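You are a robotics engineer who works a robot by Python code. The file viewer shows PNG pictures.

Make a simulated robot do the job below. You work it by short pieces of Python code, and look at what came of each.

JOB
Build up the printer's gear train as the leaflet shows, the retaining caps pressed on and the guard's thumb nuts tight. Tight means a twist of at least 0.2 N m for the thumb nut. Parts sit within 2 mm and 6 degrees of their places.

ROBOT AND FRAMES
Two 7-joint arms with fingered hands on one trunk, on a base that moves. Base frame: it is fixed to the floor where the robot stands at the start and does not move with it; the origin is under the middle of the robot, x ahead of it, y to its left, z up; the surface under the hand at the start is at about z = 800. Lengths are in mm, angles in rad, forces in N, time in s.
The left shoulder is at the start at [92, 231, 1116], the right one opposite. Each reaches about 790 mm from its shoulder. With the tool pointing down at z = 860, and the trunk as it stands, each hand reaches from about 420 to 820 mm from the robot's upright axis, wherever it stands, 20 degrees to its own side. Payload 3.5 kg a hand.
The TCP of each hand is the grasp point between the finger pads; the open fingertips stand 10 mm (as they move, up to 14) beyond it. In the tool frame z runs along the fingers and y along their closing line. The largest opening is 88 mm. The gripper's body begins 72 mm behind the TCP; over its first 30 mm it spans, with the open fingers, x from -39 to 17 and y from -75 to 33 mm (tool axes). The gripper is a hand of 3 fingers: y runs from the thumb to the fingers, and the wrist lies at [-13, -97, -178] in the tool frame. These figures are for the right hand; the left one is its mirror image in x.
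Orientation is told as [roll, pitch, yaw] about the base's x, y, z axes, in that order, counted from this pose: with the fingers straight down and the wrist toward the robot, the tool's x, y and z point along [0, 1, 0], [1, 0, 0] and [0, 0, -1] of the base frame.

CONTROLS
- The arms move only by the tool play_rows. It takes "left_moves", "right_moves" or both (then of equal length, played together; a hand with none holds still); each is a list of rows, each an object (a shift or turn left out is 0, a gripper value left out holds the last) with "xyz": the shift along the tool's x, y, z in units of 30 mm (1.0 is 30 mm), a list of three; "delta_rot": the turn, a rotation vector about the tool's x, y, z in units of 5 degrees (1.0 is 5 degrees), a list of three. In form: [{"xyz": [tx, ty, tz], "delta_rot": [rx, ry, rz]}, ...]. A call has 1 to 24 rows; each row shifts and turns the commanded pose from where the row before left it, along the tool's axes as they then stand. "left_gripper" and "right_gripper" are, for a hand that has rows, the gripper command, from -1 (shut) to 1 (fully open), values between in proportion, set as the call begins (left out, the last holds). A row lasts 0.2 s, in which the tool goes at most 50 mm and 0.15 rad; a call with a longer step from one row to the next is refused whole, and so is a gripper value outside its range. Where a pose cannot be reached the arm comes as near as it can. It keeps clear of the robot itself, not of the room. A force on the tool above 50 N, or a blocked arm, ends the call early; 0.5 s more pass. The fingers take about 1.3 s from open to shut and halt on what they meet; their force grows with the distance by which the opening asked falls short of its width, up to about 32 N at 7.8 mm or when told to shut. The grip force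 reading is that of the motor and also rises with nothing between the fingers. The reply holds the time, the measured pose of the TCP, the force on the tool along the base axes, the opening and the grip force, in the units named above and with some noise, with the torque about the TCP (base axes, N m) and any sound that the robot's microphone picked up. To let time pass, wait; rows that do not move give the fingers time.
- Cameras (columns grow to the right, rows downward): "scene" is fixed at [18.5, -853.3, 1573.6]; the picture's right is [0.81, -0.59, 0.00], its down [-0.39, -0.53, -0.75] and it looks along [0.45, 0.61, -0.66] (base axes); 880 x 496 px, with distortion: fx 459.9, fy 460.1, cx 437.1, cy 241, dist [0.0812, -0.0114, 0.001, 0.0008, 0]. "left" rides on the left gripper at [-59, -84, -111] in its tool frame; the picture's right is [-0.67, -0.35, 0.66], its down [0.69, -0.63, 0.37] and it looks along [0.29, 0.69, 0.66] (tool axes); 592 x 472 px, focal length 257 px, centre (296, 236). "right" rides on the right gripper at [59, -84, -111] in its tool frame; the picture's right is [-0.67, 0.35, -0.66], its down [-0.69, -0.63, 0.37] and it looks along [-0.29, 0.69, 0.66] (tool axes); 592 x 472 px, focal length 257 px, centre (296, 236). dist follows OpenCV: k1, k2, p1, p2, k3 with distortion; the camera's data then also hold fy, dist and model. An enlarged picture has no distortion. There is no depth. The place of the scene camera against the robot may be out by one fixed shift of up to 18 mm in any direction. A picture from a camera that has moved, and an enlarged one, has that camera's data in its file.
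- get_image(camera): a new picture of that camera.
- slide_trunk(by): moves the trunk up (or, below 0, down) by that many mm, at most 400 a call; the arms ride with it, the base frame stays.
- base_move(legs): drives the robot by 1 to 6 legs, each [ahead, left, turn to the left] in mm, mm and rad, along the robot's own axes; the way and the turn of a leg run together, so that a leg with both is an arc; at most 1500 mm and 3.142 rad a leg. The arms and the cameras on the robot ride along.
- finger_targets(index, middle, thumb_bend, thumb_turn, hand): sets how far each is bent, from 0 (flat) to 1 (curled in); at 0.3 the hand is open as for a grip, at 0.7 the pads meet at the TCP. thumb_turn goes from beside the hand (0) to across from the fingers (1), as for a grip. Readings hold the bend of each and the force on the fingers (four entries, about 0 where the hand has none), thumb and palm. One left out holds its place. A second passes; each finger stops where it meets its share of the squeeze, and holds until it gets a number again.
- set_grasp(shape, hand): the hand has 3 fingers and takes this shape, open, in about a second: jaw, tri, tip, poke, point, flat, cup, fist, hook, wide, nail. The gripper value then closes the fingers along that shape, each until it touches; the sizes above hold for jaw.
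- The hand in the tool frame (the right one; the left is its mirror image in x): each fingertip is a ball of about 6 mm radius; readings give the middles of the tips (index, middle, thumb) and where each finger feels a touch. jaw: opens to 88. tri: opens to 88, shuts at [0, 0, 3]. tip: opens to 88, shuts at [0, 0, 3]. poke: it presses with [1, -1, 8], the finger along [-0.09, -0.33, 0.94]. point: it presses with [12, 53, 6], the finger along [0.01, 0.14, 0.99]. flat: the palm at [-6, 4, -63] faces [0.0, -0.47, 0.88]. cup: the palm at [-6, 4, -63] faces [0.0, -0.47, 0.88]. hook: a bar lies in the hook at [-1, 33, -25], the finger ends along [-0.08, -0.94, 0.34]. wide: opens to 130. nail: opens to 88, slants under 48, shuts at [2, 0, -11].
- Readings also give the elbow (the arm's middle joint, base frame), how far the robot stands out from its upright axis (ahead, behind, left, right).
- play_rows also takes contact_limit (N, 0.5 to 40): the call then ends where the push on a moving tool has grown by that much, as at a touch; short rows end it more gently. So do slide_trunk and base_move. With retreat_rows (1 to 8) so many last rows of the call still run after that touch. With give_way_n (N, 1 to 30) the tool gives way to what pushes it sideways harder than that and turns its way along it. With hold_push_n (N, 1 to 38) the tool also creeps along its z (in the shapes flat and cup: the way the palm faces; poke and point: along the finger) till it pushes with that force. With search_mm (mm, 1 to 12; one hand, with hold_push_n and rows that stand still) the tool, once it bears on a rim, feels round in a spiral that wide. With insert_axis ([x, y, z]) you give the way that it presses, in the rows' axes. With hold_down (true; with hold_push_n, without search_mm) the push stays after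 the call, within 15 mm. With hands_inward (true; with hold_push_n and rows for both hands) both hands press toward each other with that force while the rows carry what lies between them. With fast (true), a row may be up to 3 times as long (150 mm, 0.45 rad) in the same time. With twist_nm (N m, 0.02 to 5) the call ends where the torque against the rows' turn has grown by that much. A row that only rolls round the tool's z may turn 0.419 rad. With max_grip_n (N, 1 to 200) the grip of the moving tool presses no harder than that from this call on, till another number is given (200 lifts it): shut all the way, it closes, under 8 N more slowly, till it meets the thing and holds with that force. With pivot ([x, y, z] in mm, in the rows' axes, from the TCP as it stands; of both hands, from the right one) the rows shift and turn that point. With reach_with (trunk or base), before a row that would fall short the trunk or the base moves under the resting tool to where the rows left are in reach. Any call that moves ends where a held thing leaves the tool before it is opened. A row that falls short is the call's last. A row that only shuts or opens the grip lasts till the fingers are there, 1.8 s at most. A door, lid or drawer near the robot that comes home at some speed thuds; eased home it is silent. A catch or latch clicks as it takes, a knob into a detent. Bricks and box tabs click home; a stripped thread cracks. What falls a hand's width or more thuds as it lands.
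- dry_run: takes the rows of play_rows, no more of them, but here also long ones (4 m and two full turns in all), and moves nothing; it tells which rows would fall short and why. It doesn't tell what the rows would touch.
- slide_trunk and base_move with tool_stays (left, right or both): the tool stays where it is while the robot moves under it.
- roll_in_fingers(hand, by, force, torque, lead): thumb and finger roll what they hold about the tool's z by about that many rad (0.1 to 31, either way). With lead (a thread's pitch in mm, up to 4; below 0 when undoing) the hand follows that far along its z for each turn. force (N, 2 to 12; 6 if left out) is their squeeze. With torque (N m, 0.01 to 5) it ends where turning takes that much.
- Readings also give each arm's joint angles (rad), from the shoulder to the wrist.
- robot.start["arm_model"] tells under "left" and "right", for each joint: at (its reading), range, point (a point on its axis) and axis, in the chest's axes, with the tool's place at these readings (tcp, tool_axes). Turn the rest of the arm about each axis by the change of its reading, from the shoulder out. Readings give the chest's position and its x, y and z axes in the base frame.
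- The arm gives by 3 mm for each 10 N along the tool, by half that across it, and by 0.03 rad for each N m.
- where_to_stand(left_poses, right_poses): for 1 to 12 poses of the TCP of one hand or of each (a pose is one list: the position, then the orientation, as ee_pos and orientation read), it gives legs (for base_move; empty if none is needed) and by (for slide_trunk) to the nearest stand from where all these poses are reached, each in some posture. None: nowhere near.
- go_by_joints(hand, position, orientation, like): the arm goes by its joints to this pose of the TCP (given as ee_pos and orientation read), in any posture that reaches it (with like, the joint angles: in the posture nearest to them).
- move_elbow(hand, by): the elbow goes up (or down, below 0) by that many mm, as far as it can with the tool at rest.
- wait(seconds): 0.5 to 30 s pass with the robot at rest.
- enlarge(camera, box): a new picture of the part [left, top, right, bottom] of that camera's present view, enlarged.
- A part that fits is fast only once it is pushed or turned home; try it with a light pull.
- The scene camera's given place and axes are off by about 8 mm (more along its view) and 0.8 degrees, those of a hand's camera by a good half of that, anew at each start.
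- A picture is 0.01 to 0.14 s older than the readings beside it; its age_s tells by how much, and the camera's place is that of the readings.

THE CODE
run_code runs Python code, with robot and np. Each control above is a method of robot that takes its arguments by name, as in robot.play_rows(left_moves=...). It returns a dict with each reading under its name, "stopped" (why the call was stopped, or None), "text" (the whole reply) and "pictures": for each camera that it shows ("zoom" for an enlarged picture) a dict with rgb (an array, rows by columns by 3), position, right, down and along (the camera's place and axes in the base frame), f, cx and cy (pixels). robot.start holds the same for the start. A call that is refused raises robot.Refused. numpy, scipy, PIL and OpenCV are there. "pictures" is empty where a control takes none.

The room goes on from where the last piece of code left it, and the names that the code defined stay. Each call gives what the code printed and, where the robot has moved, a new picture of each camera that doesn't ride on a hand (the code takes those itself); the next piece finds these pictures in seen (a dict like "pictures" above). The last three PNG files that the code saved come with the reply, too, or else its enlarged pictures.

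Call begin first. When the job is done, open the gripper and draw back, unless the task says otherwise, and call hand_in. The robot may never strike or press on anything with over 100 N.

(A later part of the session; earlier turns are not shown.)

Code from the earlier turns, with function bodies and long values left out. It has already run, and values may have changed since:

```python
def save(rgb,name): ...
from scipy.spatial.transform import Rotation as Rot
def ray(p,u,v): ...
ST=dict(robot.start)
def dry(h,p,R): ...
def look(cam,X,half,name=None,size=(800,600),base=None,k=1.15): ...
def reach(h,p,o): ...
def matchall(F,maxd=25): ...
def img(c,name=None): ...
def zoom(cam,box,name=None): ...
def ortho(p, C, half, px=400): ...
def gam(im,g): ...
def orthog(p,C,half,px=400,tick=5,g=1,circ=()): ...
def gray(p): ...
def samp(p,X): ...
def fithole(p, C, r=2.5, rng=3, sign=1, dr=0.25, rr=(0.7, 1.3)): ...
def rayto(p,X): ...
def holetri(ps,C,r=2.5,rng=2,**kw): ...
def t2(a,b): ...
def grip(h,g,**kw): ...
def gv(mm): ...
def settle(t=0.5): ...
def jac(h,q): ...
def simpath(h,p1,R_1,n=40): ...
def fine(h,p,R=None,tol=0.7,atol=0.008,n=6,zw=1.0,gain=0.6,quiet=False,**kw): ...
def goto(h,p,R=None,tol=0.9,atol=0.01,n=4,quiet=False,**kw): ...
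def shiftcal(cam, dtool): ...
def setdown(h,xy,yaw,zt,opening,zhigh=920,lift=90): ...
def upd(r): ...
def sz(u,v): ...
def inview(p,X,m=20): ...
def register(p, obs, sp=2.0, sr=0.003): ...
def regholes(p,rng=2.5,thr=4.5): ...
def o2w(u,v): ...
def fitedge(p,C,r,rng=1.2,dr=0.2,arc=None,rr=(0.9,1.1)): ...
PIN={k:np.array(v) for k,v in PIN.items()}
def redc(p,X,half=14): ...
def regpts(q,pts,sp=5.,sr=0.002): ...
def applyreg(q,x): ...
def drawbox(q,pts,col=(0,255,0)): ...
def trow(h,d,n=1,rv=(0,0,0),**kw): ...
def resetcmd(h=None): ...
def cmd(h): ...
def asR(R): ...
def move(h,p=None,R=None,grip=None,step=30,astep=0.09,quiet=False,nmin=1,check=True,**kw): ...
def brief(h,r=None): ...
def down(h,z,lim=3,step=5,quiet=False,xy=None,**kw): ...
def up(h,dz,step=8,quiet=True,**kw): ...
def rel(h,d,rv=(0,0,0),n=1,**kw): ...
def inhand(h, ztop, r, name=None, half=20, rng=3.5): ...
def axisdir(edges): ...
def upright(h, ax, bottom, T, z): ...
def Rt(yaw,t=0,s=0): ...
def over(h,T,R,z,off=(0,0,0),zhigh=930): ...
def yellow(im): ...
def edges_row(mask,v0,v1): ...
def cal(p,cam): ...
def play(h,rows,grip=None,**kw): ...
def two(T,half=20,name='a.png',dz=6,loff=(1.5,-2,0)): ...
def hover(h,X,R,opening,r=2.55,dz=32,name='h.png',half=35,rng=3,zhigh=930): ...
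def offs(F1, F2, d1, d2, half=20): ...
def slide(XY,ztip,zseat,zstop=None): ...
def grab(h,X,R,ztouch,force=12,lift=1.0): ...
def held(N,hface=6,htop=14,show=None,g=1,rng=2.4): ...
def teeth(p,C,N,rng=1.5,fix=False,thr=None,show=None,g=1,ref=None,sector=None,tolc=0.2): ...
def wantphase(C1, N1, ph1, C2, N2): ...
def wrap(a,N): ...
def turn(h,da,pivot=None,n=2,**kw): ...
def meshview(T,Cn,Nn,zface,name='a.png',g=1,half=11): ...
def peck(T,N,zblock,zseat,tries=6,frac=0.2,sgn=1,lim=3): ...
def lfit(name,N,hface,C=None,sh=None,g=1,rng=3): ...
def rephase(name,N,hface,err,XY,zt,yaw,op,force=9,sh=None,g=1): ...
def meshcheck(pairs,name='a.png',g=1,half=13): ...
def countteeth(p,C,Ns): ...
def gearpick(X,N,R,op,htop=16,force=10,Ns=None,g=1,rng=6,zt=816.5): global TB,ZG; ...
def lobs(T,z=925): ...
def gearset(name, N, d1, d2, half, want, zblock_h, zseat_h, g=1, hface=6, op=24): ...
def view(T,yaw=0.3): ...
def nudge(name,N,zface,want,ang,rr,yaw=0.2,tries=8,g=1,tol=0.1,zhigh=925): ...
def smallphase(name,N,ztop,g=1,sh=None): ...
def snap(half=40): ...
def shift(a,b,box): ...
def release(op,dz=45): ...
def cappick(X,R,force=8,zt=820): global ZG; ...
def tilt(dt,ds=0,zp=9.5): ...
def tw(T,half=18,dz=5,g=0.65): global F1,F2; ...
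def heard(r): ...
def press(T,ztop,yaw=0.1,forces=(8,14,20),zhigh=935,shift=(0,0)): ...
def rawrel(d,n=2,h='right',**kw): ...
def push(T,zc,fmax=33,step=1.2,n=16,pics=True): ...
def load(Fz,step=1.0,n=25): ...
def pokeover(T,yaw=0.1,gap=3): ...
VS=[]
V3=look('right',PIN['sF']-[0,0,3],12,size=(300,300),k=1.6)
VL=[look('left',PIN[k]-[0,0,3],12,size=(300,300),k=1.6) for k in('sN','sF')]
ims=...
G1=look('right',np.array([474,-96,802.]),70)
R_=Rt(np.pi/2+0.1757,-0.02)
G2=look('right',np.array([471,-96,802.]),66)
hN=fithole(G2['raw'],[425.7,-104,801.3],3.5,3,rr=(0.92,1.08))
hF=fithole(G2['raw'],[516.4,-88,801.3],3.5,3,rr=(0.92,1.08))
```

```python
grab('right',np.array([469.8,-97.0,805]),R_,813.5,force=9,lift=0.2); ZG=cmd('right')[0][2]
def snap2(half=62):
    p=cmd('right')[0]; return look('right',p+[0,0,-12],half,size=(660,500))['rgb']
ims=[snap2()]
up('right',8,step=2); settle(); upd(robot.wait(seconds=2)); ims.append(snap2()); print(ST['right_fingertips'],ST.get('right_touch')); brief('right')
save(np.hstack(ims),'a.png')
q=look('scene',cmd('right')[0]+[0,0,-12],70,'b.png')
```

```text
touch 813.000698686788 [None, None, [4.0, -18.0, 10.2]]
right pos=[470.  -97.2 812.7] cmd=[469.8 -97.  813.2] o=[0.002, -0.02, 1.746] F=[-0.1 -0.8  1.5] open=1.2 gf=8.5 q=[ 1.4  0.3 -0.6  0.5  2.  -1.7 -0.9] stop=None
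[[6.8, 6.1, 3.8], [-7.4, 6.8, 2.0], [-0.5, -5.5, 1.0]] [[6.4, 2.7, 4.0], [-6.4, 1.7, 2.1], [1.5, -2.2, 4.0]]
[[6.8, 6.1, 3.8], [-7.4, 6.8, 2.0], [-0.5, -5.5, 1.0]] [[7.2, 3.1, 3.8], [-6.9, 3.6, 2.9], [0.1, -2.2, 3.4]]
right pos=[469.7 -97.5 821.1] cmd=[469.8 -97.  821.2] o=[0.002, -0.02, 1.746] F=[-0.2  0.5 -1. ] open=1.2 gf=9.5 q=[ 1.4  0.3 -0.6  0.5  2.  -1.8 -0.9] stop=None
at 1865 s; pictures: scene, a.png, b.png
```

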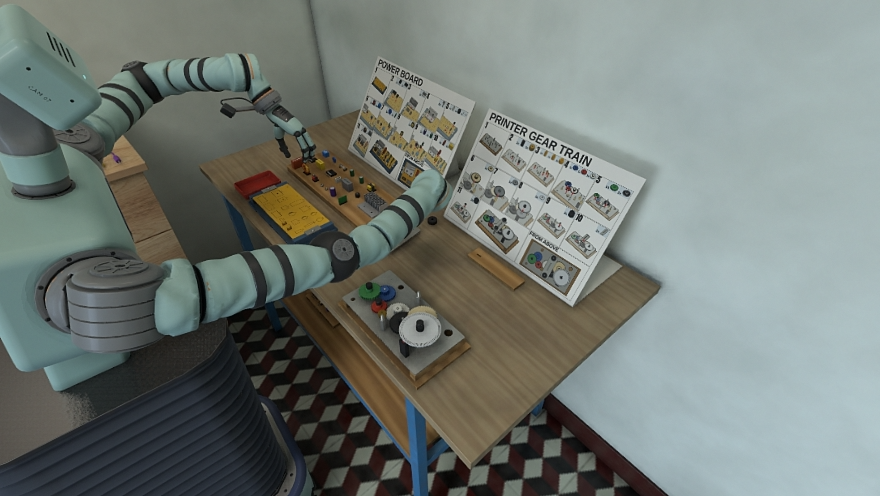

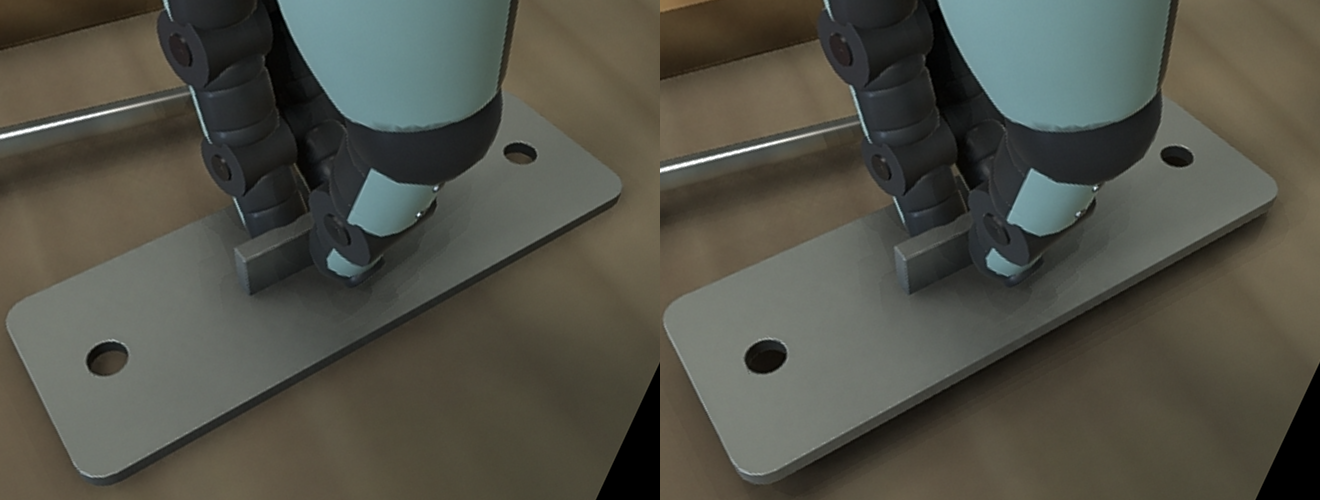

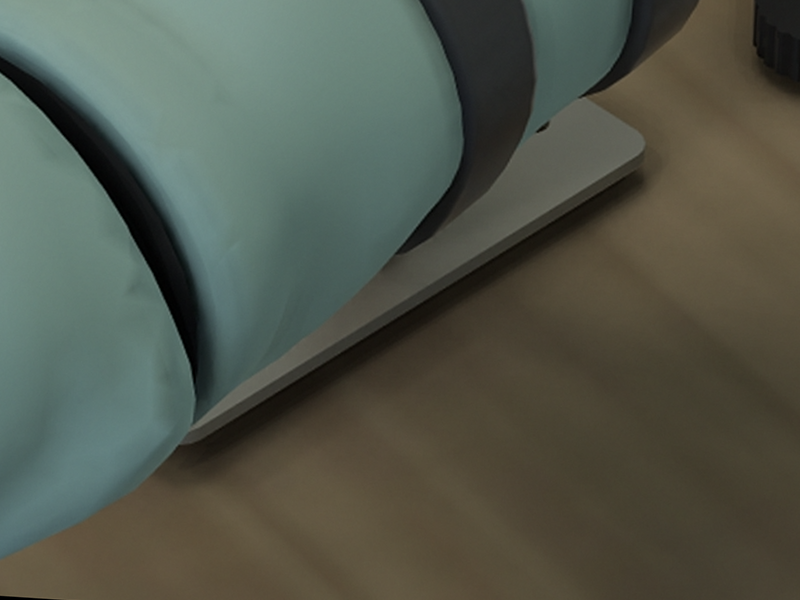

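```python
up('right',930-cmd('right')[0][2],step=10)
GC=(PIN['sN']+PIN['sF'])/2; gy=np.arctan2(*(PIN['sF']-PIN['sN'])[[1,0]]); print(GC,gy)
R_=Rt(np.pi/2+gy,-0.02)
move('right',[GC[0],GC[1],930],R_,step=15,quiet=True)
r=down('right',893,lim=2,step=4,xy=GC[:2]); settle()
move('left',[385,-100,1000],[0,0,-1.45],quiet=True); move('left',[388,-115,930],[0,0,-1.45],step=15,quiet=True); settle()
def gv4(half=16):
    global GV
    GV=[[look(c,PIN[k]+np.array(off),half,size=(440,440),k=1.5) for k in('sF','sN')] for c,off in(('left',(1,-2,0)),('right',(0,0,0)))]
    save(np.vstack([np.hstack([v['rgb'] for v in row]) for row in GV]),'a.png')
gv4(22)
q=look('left',GC+[0,0,0],70,'b.png',(1000,500))
```

```text
[ 322.65 -326.75  871.  ] 0.06800308889228653
right pos=[ 321.6 -328.4  892.5] cmd=[ 322.6 -326.9  892.9] o=[0.002, -0.02, 1.643] F=[-0.3  0.  -1.4] open=1.8 gf=9.0 q=[ 0.8  1.1 -0.3  1.7  2.4 -1.9 -0.4] stop=None
at 1883 s; pictures: scene, a.png, b.png
```

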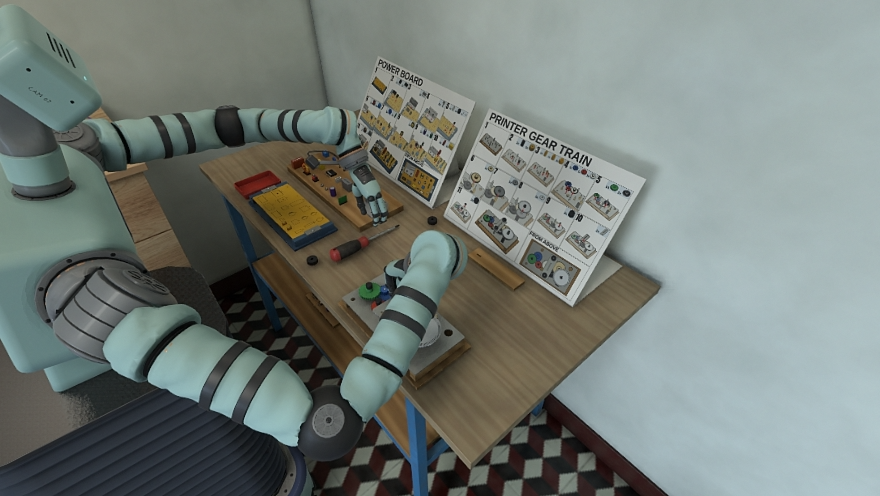

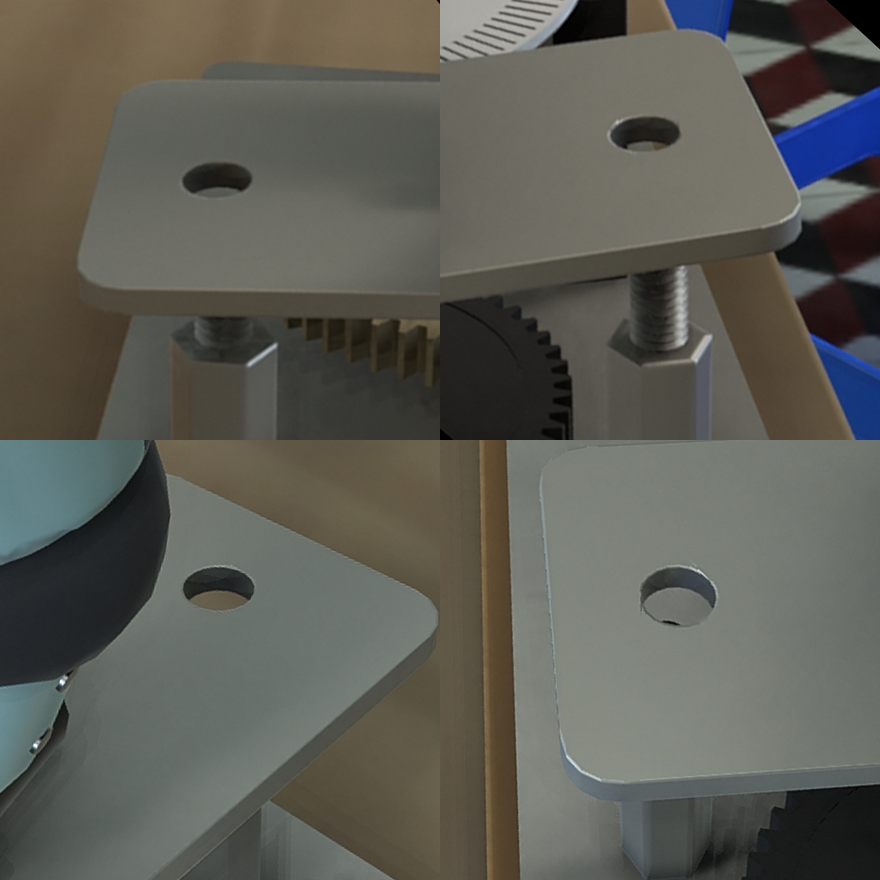

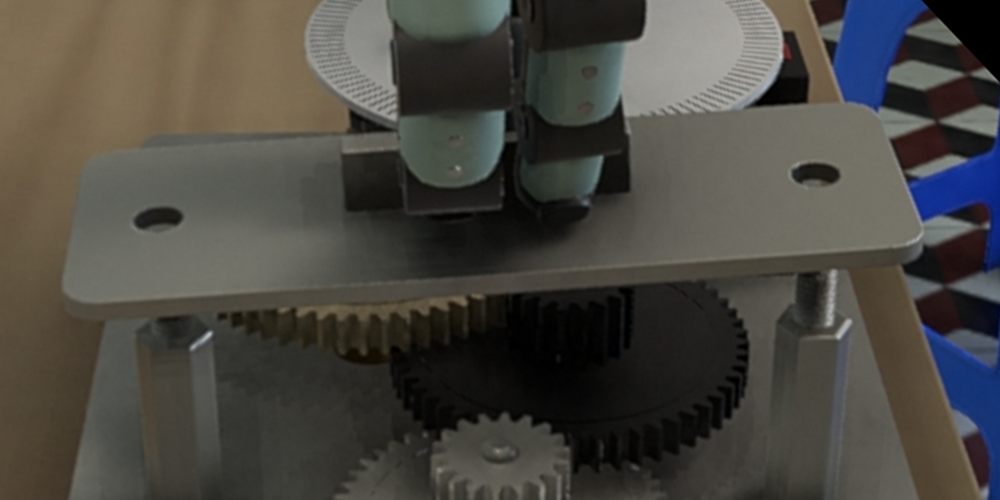

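```python
up('right',34,step=4); settle()
def gmeas(ztop,half=40):
    out=[]
    for k in('sF','sN'):
        q=look('right',PIN[k]+[0,0,(ztop-871)/2],half,size=(600,600),k=1.3); out.append(q)
    save(np.hstack([q['rgb'] for q in out]),'a.png'); return out
GR=gmeas(915,32)
GL=[look('left',PIN[k]+[1,-2,20],32,size=(600,600),k=1.4) for k in('sF','sN')]; save(np.hstack([q['rgb'] for q in GL]),'b.png')
brief('right')
```

```text
right pos=[ 322.4 -326.5  926.4] cmd=[ 322.5 -326.8  926.8] o=[0.0, -0.021, 1.641] F=[-0.3  0.5 -0.8] open=1.1 gf=8.8 q=[ 0.8  1.1 -0.3  1.7  2.5 -2.  -0.4] stop=None
at 1886 s; pictures: scene, a.png, b.png
```

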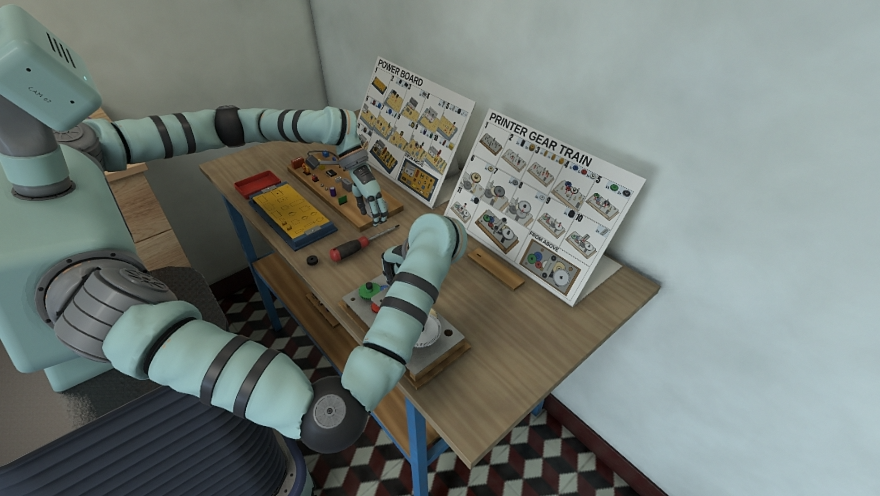

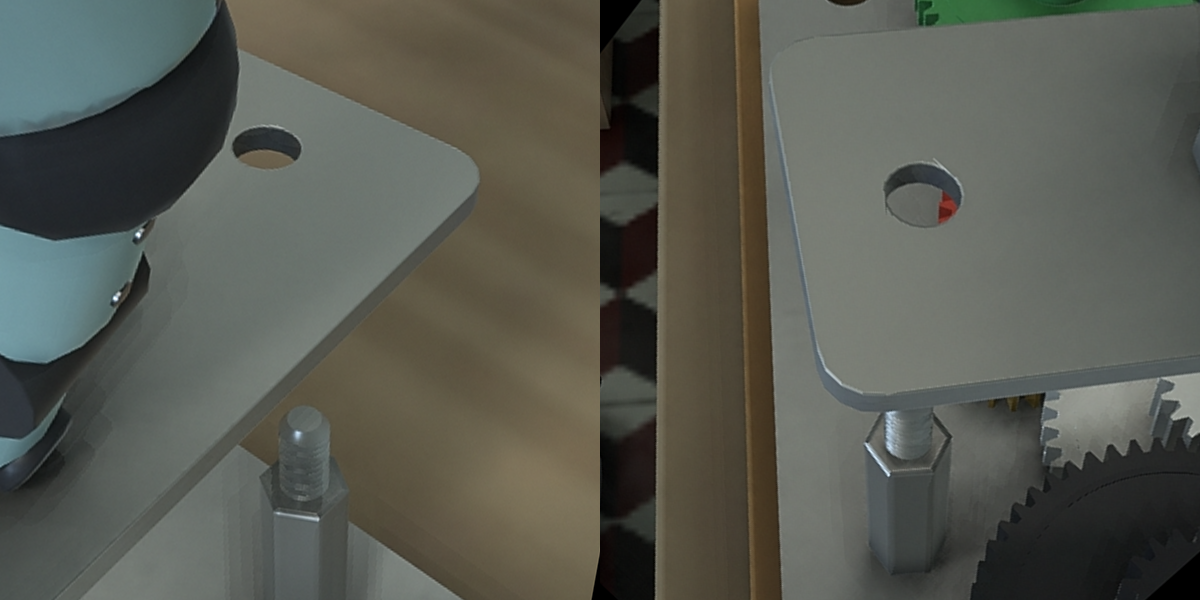

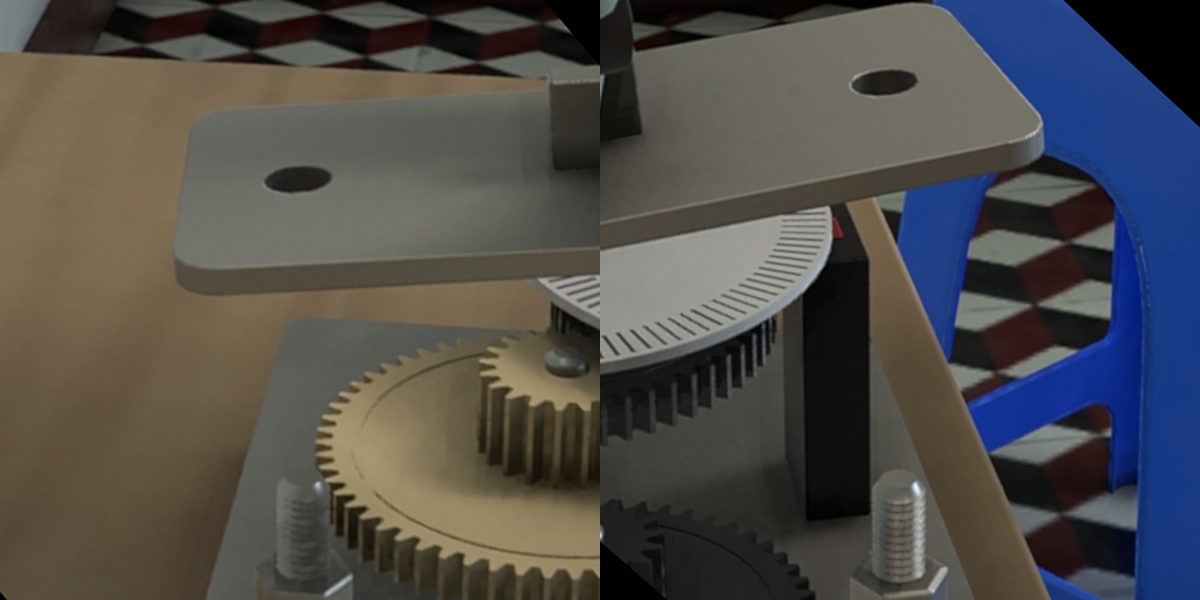

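```python
print(ST['right_fingertips'],ST.get('right_touch'),ST['right_finger forces'])
a=look('left',np.array([GC[0],GC[1],912]),70,None,(1000,450))['rgb']
upd(robot.wait(seconds=1.0))
b=look('left',np.array([GC[0],GC[1],912]),70,None,(1000,450))['rgb']; save(gam(np.vstack([a,b]),0.7),'a.png')
print(ST['right_fingertips'],ST.get('right_touch'),ST['right_finger forces'])
save(gam(snap2(30),0.7),'b.png')
```

```text
[[7.7, 4.8, 3.5], [-7.0, 5.9, 2.9], [-0.5, -5.5, 1.0]] [[6.6, 0.8, 3.4], [-7.2, 3.3, 3.2], [-0.2, -2.8, 3.1]] [4.0, 3.2, 0.1, 0.0, 7.8, 0.1]
[[7.7, 4.8, 3.5], [-7.0, 5.9, 2.9], [-0.5, -5.5, 1.0]] [[6.8, 0.8, 2.9], [-7.4, 3.4, 3.4], [0.0, -2.3, 3.5]] [4.1, 3.2, 0.0, 0.1, 7.9, 0.0]
at 1887 s; pictures: scene, a.png, b.png
```

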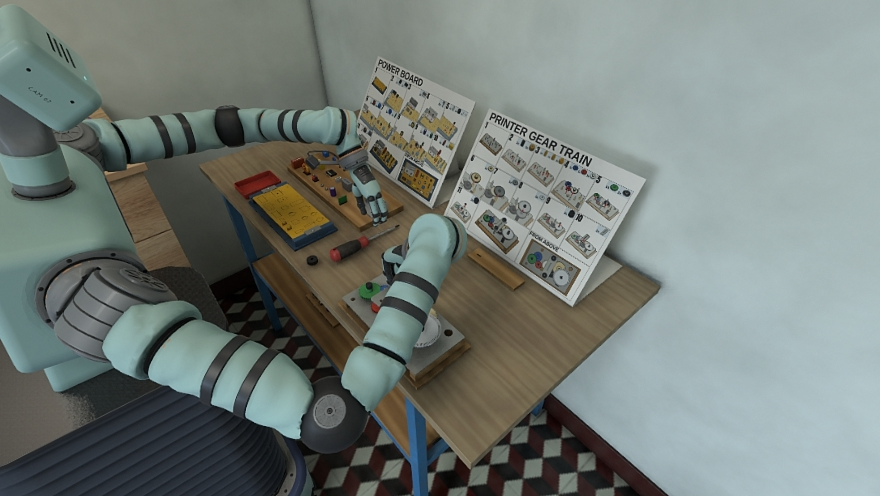

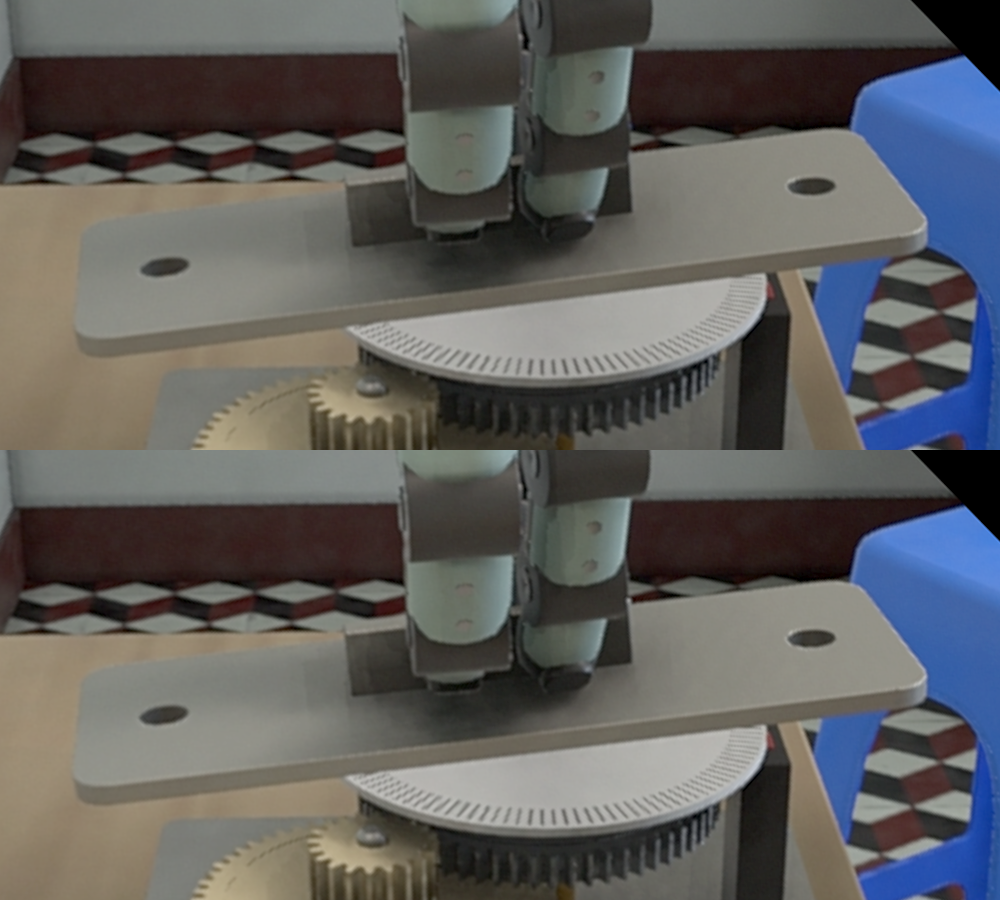

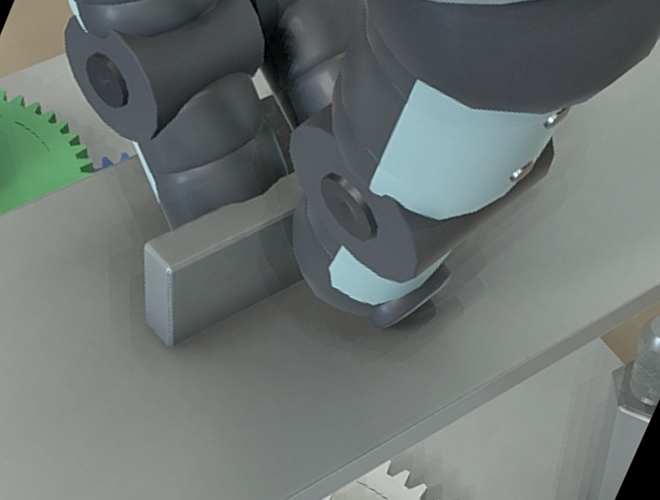

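```python
def regray(q,uv,uvref,Xref):
    o,d=ray(q,*uvref); d=d/np.linalg.norm(d); e=(Xref-o)-((Xref-o)@d)*d
    o2,d2=ray(q,*uv); return o2+e,d2/np.linalg.norm(d2),e
def meet(a,b):
    A=np.zeros((3,3));B=np.zeros(3)
    for o,d,_ in(a,b): M_=np.eye(3)-np.outer(d,d); A+=M_; B+=M_@o
    X=np.linalg.solve(A,B); return X,[np.linalg.norm(np.cross(X-o,d)).round(2) for o,d,_ in(a,b)]
rF=regray(GR[0],(267,148),(304,420),PIN['sF']); lF=regray(GL[0],(298,180),(302,481),PIN['sF'])
rN=regray(GR[1],(324,194),(309,444),PIN['sN']-[0,0,13]); lN=regray(GL[1],(284,82),(299,479),PIN['sN'])
print(rF[2],rN[2],lF[2],lN[2])
XF,eF=meet(rF,lF); XN,eN=meet(rN,lN); print(XF,eF,XN,eN,np.linalg.norm(XF-XN))
print(XF-PIN['sF'],XN-PIN['sN'])
```

```text
[-1.07 -0.41 -0.88] [-1.14 -0.5  -0.27] [-0.27 -0.55  0.82] [-1.39 -0.26  0.73]
[ 368.46 -318.5   909.63] [np.float64(0.17), np.float64(0.17)] [ 277.47 -333.76  916.31] [np.float64(0.02), np.float64(0.02)] 92.50229010901124
[-0.44  5.1  38.63] [ 1.07 -3.86 45.31]
at 1887 s; pictures: none, as the robot has not moved
```

```python
def galign(XF,XN,ztop):
    a=(XF-XN)/np.linalg.norm(XF-XN); b=(PIN['sF']-PIN['sN']); b=b/np.linalg.norm(b)
    w=np.cross(a,b); Q=Rot.from_rotvec(w/np.linalg.norm(w)*np.arcsin(np.linalg.norm(w))).as_matrix()
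    p,R=cmd('right'); c=(XF+XN)/2; c2=np.array([GC[0],GC[1],ztop])
    return c2+Q@(p-c),Q@R
p,R2=galign(XF,XN,917); move('right',p,R2,astep=0.02); settle()
GR=gmeas(915,32)
GL=[look('left',PIN[k]+[1,-2,20],32,size=(600,600),k=1.4) for k in('sF','sN')]; save(np.hstack([q['rgb'] for q in GL]),'b.png')
```

```text
right pos=[ 320.2 -328.2  930.9] cmd=[ 321.2 -327.4  930.8] o=[-0.073, -0.024, 1.542] F=[-0.3 -0.2 -0.5] open=1.1 gf=8.8 q=[ 0.7  1.1 -0.2  1.8  2.4 -1.9 -0.4] stop=None
at 1890 s; pictures: scene, a.png, b.png
```

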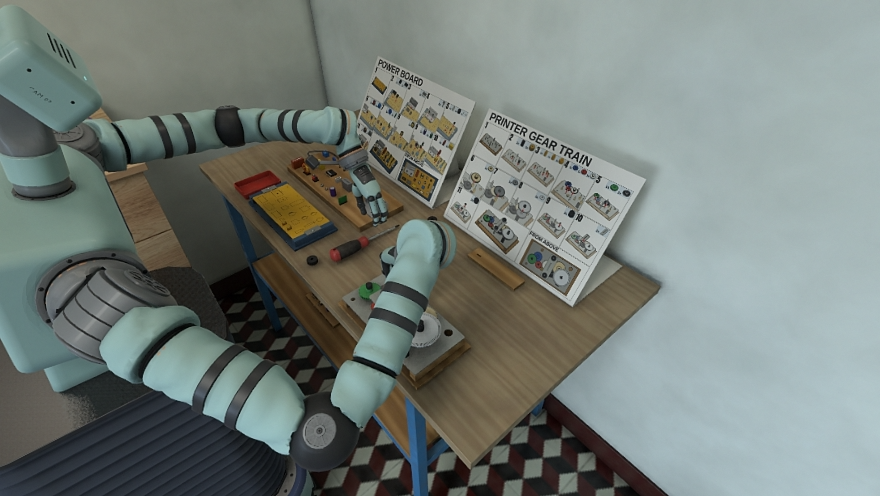

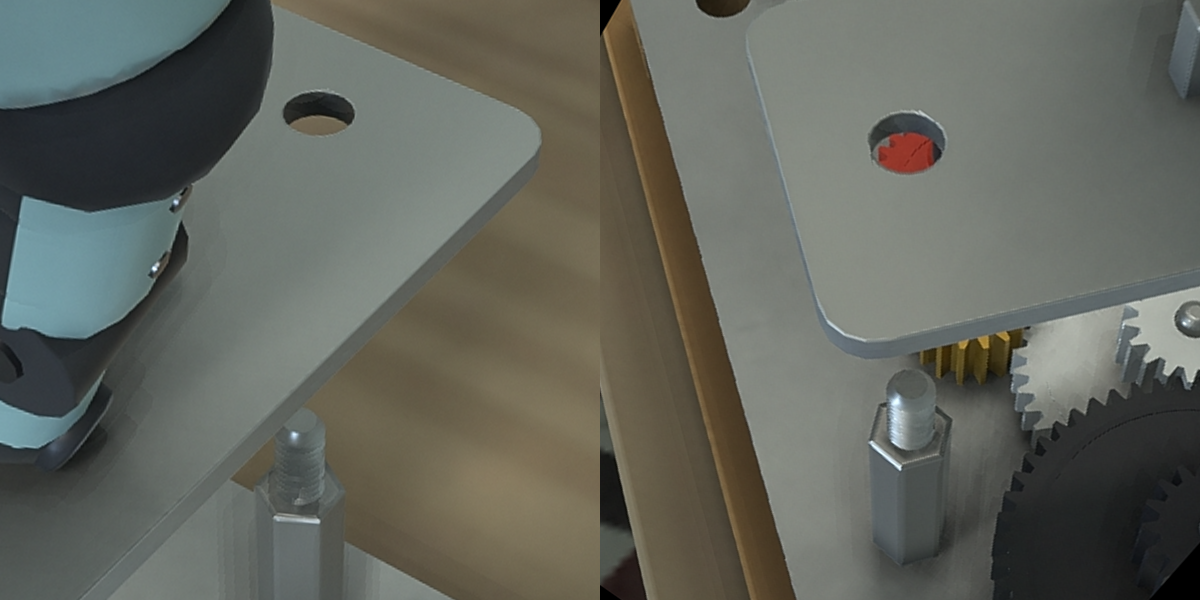

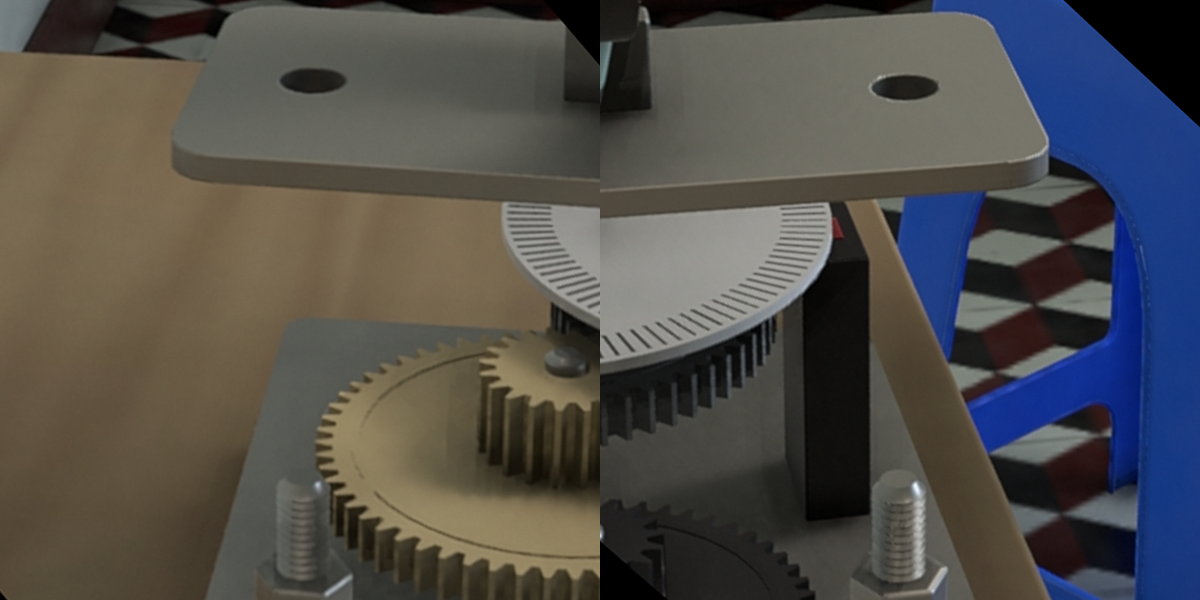

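```python
rF=regray(GR[0],(319,113),(300,422),PIN['sF']); lF=regray(GL[0],(313,80),(302,481),PIN['sF'])
rN=regray(GR[1],(307,142),(311,383),PIN['sN']); lN=regray(GL[1],(304,87),(299,479),PIN['sN'])
XF,eF=meet(rF,lF); XN,eN=meet(rN,lN); print(XF-PIN['sF'],eF,XN-PIN['sN'],eN,np.linalg.norm(XF-XN))
zt=(XF[2]+XN[2])/2
p,R2=galign(XF,XN,zt); move('right',p,R2,astep=0.02); GDZ=p[2]-zt
down('right',877.5+GDZ,lim=2,step=3,xy=p[:2]); settle()
gv4(22)
```

```text
[-0.52 -2.68 46.39] [np.float64(0.12), np.float64(0.12)] [-0.55  0.29 46.41] [np.float64(0.06), np.float64(0.06)] 92.58650783327967
right pos=[ 320.3 -325.6  931.9] cmd=[ 321.7 -326.3  930.8] o=[-0.077, -0.022, 1.574] F=[ 0.5  0.3 -1.3] open=1.1 gf=9.1 q=[ 0.8  1.1 -0.2  1.8  2.4 -1.9 -0.4] stop=None
right pos=[ 320.9 -326.9  891.9] cmd=[ 321.6 -326.3  891.1] o=[-0.077, -0.022, 1.574] F=[-0.2 -0.4 -0.5] open=1.1 gf=8.6 q=[ 0.7  1.1 -0.2  1.8  2.3 -1.8 -0.4] stop=None
at 1894 s; pictures: scene, a.png
```

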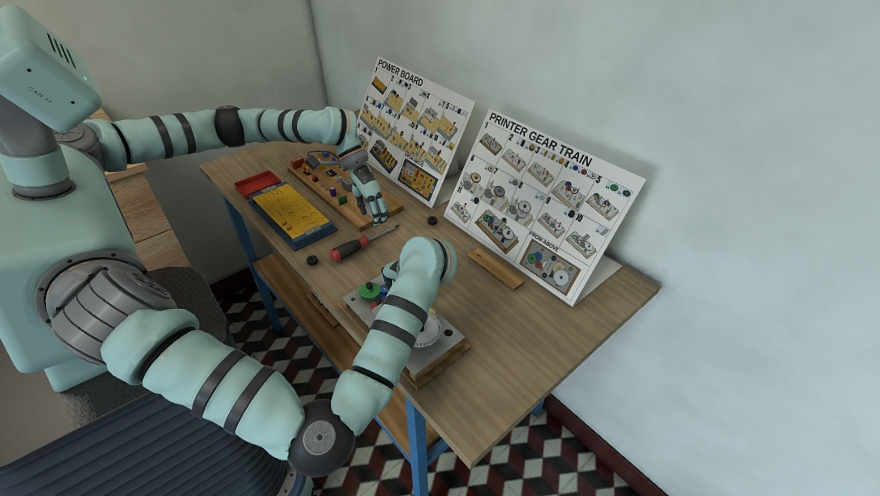

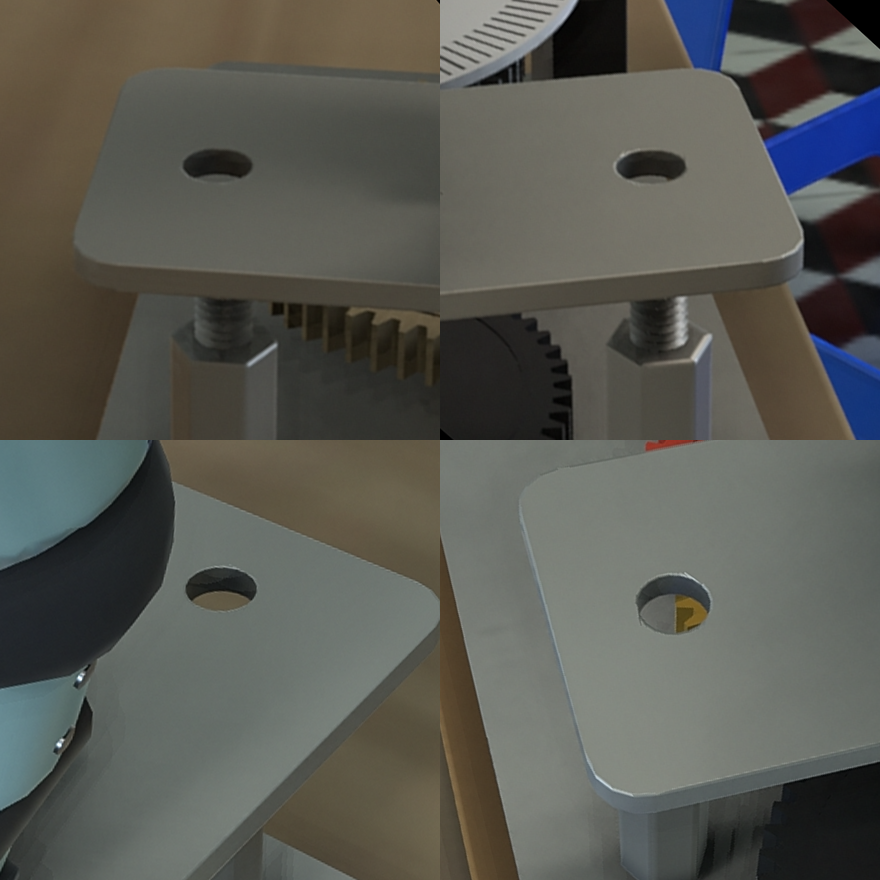

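```python
rel('right',(-0.7,0,0)); settle(); XY=cmd('right')[0][:2]
r=down('right',870,lim=3,step=0.9,xy=XY); settle(); gv4(22)
```

```text
right pos=[ 319.2 -327.3  875.3] cmd=[ 320.9 -326.3  875.3] o=[-0.078, -0.021, 1.575] F=[ 1.1 -0.4  0.6] open=1.1 gf=9.1 q=[ 0.6  1.  -0.2  1.8  2.3 -1.8 -0.5] stop=stopped in row 20 (right hand): the force on the tool changed by as much as
at 1900 s; pictures: scene, a.png
```

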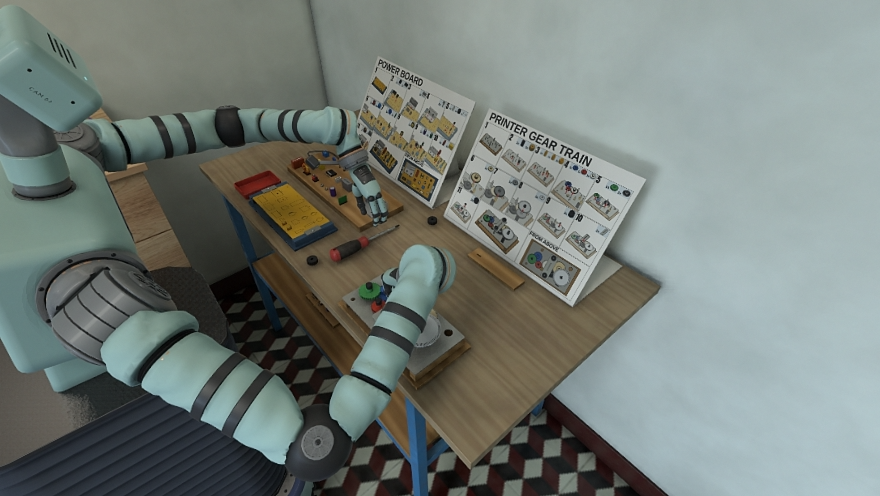

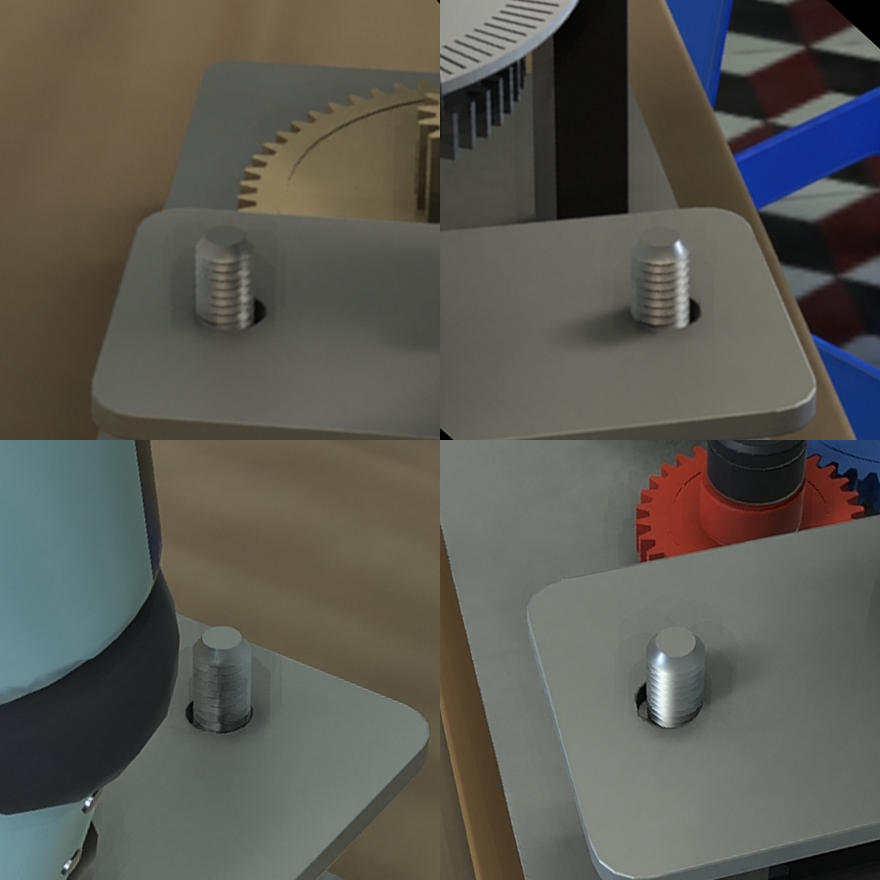

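```python
rel('right',(0.8,0,0)); settle()
release(16,dz=30)
up('right',940-cmd('right')[0][2],step=10)
move('right',[360,-345,940],Rt(0.5,0),quiet=True); settle()
q=look('left',GC+[0,0,-10],70,'b.png',(1000,600))
q=look('right',GC+[0,0,-10],70,'a.png',(800,800))
```

```text
at 1910 s; pictures: scene, b.png, a.png
```

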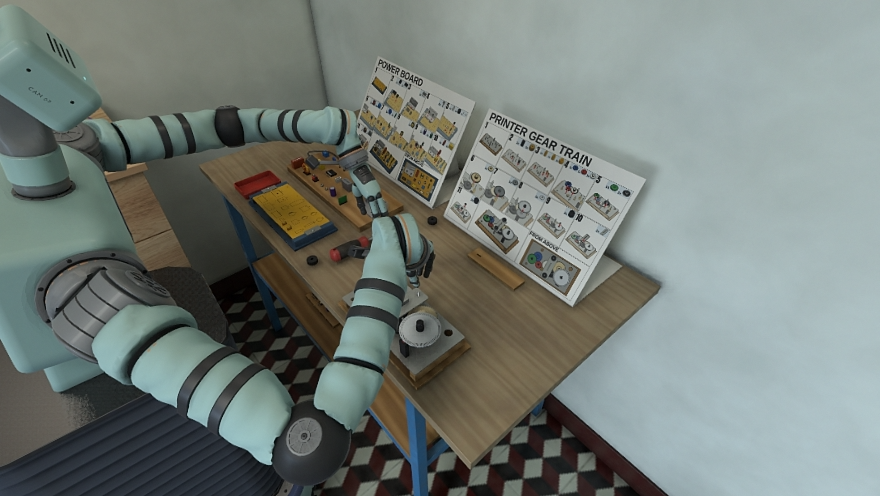

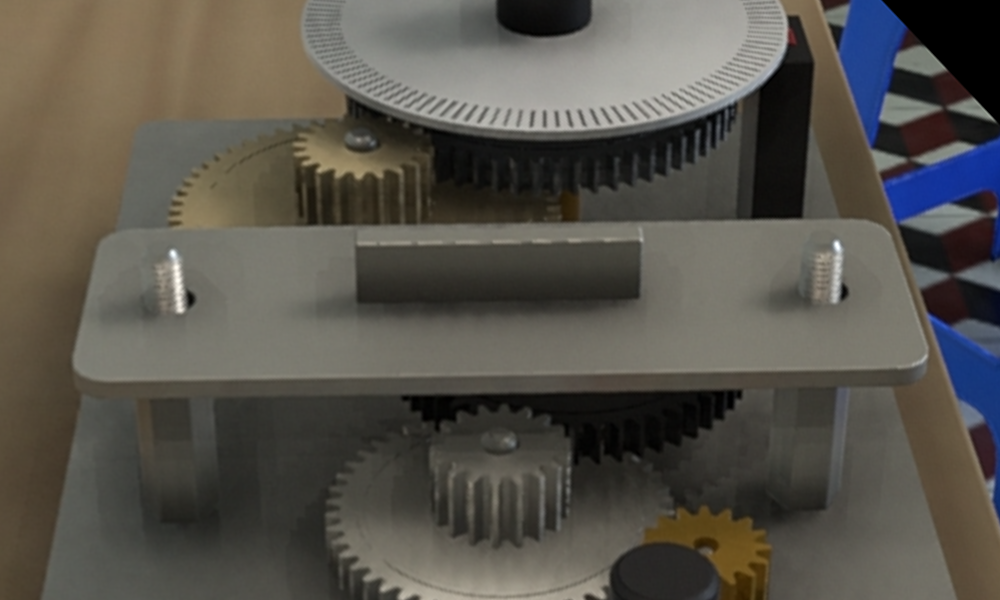

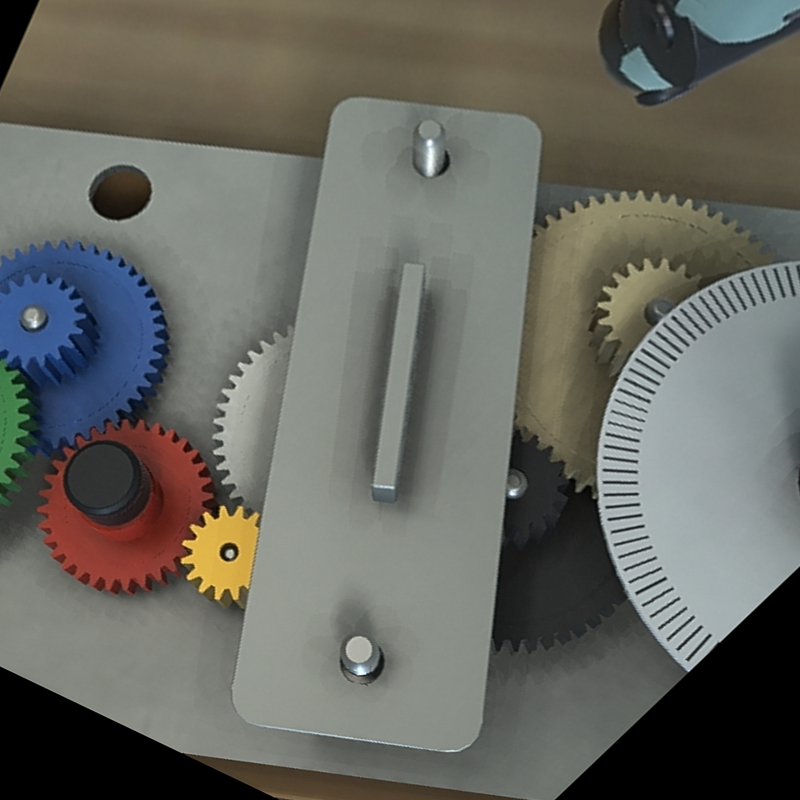

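```python
up('left',70,step=15)
move('left',[330,110,1000],[0,0,-1.0],quiet=True); settle()
a=look('scene',np.array([582,-95,804.]),35,None,(500,400))['rgb']; b=look('scene',np.array([260,-38,804.]),35,None,(500,400))['rgb']; save(gam(np.hstack([a,b]),0.65),'a.png')
for P_ in ([582,-95,930],[582,-95,812],[260,-38,930],[260,-38,812]):
    for yw in (0.3,0.7,1.1,1.5):
        L,q6,mg,qe=simpath('right',np.array(P_,float),Rt(yw,-0.03)); print(P_,yw,round(q6,2),mg.round(2),dry('right',P_,Rt(yw,-0.03))['text'].split('\n')[0][:90])
```

```text
[582, -95, 930] 0.3 1.34 [1.41 0.73 1.86 0.53 1.12 1.25 2.14] every row is in reach
[582, -95, 930] 0.7 1.29 [1.37 0.7  1.96 0.49 1.12 1.29 2.34] every row is in reach
[582, -95, 930] 1.1 1.41 [1.23 0.64 2.01 0.09 1.12 1.29 2.36] right hand would fall short: row 6 (row 6: the arm is stretched; short by 34.0 mm and 0.07
[582, -95, 930] 1.5 1.48 [ 0.84  0.45  2.06 -0.86  0.97  1.15  1.64] right hand would fall short: row 5, 6 (row 5: the arm is stretched; short by 12.0 mm and 0
[582, -95, 812] 0.3 1.04 [1.54 0.62 1.84 0.53 1.12 1.33 2.21] every row is in reach
[582, -95, 812] 0.7 0.98 [1.44 0.56 1.95 0.19 1.12 1.35 2.36] right hand would fall short: row 6 (row 6: the arm is stretched; short by 15.0 mm and 0.01
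[582, -95, 812] 1.1 1.19 [ 1.34  0.55  1.86 -0.08  1.12  1.35  2.15] right hand would fall short: row 6 (row 6: the arm is stretched; short by 48.0 mm and 0.08
[582, -95, 812] 1.5 1.28 [ 0.82  0.26  2.06 -1.32  0.99  1.3   1.15] right hand would fall short: row 5, 6 (row 5: the arm is stretched; short by 21.0 mm and 0
[260, -38, 930] 0.3 1.48 [1.54 0.99 1.51 0.18 1.12 0.63 0.79] every row is in reach
[260, -38, 930] 0.7 1.48 [1.7  1.04 1.68 0.22 1.12 0.96 1.47] every row is in reach
[260, -38, 930] 1.1 1.48 [1.78 1.06 1.79 0.29 1.12 1.18 2.08] every row is in reach
[260, -38, 930] 1.5 1.48 [1.8  1.03 1.86 0.38 1.02 1.22 2.36] every row is in reach
[260, -38, 812] 0.3 1.48 [1.86 0.83 1.55 0.22 1.12 0.74 1.16] every row is in reach
[260, -38, 812] 0.7 1.48 [1.86 0.91 1.65 0.26 1.12 1.12 1.76] every row is in reach
[260, -38, 812] 1.1 1.48 [1.86 0.95 1.74 0.33 1.12 1.32 2.27] every row is in reach
[260, -38, 812] 1.5 1.48 [1.86 0.94 1.79 0.4  1.12 1.36 2.36] every row is in reach
at 1915 s; pictures: scene, a.png
```

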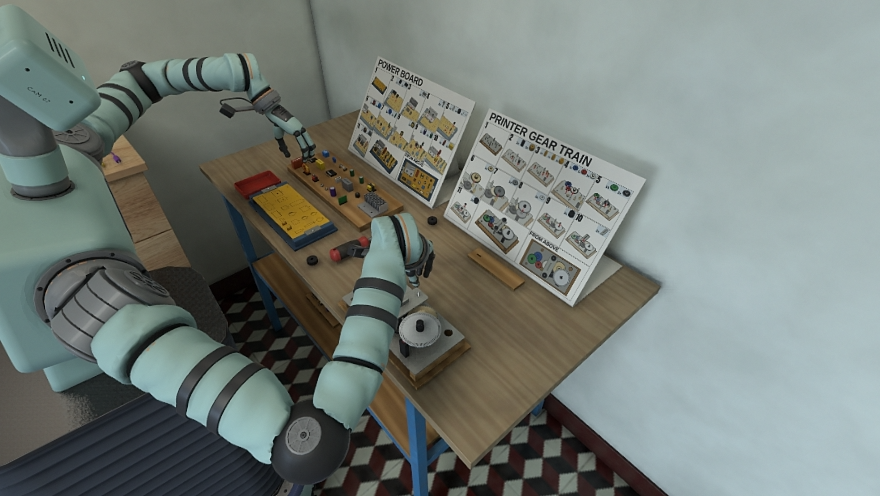

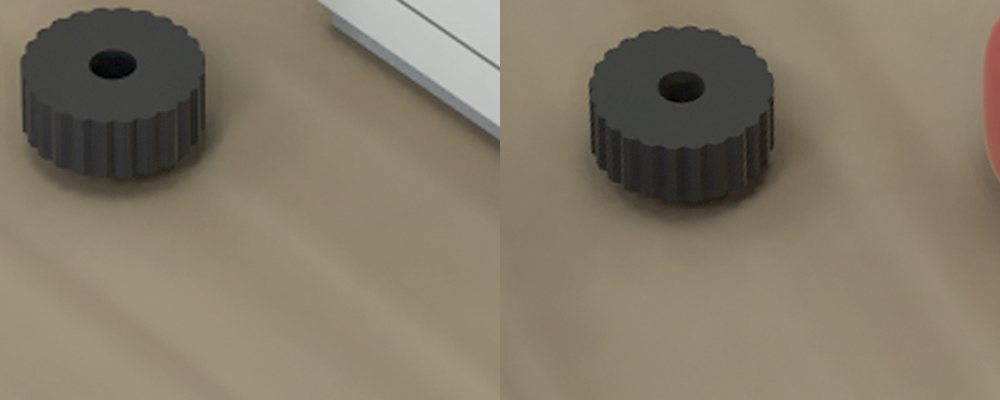

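```python
grip('right',gv(36))
R_=Rt(0.3,-0.04)
move('right',[540,-120,930],R_,quiet=True); r=down('right',875,lim=2,step=6); settle()
N1=look('right',np.array([580,-95,808.]),35,size=(600,500))
move('right',[582,-108,875],R_,step=10,quiet=True); r=down('right',850,lim=2,step=4); settle()
N2=look('right',np.array([580,-95,808.]),35,size=(600,500))
save(gam(np.hstack([N1['rgb'],N2['rgb']]),0.6),'a.png')
```

```text
right pos=[ 539.6 -120.6  875.7] cmd=[ 540.  -120.   875.1] o=[-0.003, -0.038, 0.304] F=[ 0.7 -0.5 -0.2] open=36.7 gf=0.0 q=[ 1.3  0.5 -0.7  1.1  1.1 -1.4  0.8] stop=None
right pos=[ 580.7 -110.1  849.3] cmd=[ 581.9 -108.2  849.9] o=[-0.004, -0.04, 0.296] F=[-0.1 -0.2 -0.3] open=36.7 gf=0.1 q=[ 1.4  0.3 -0.7  0.7  1.1 -1.1  0.6] stop=None
at 1928 s; pictures: scene, a.png
```

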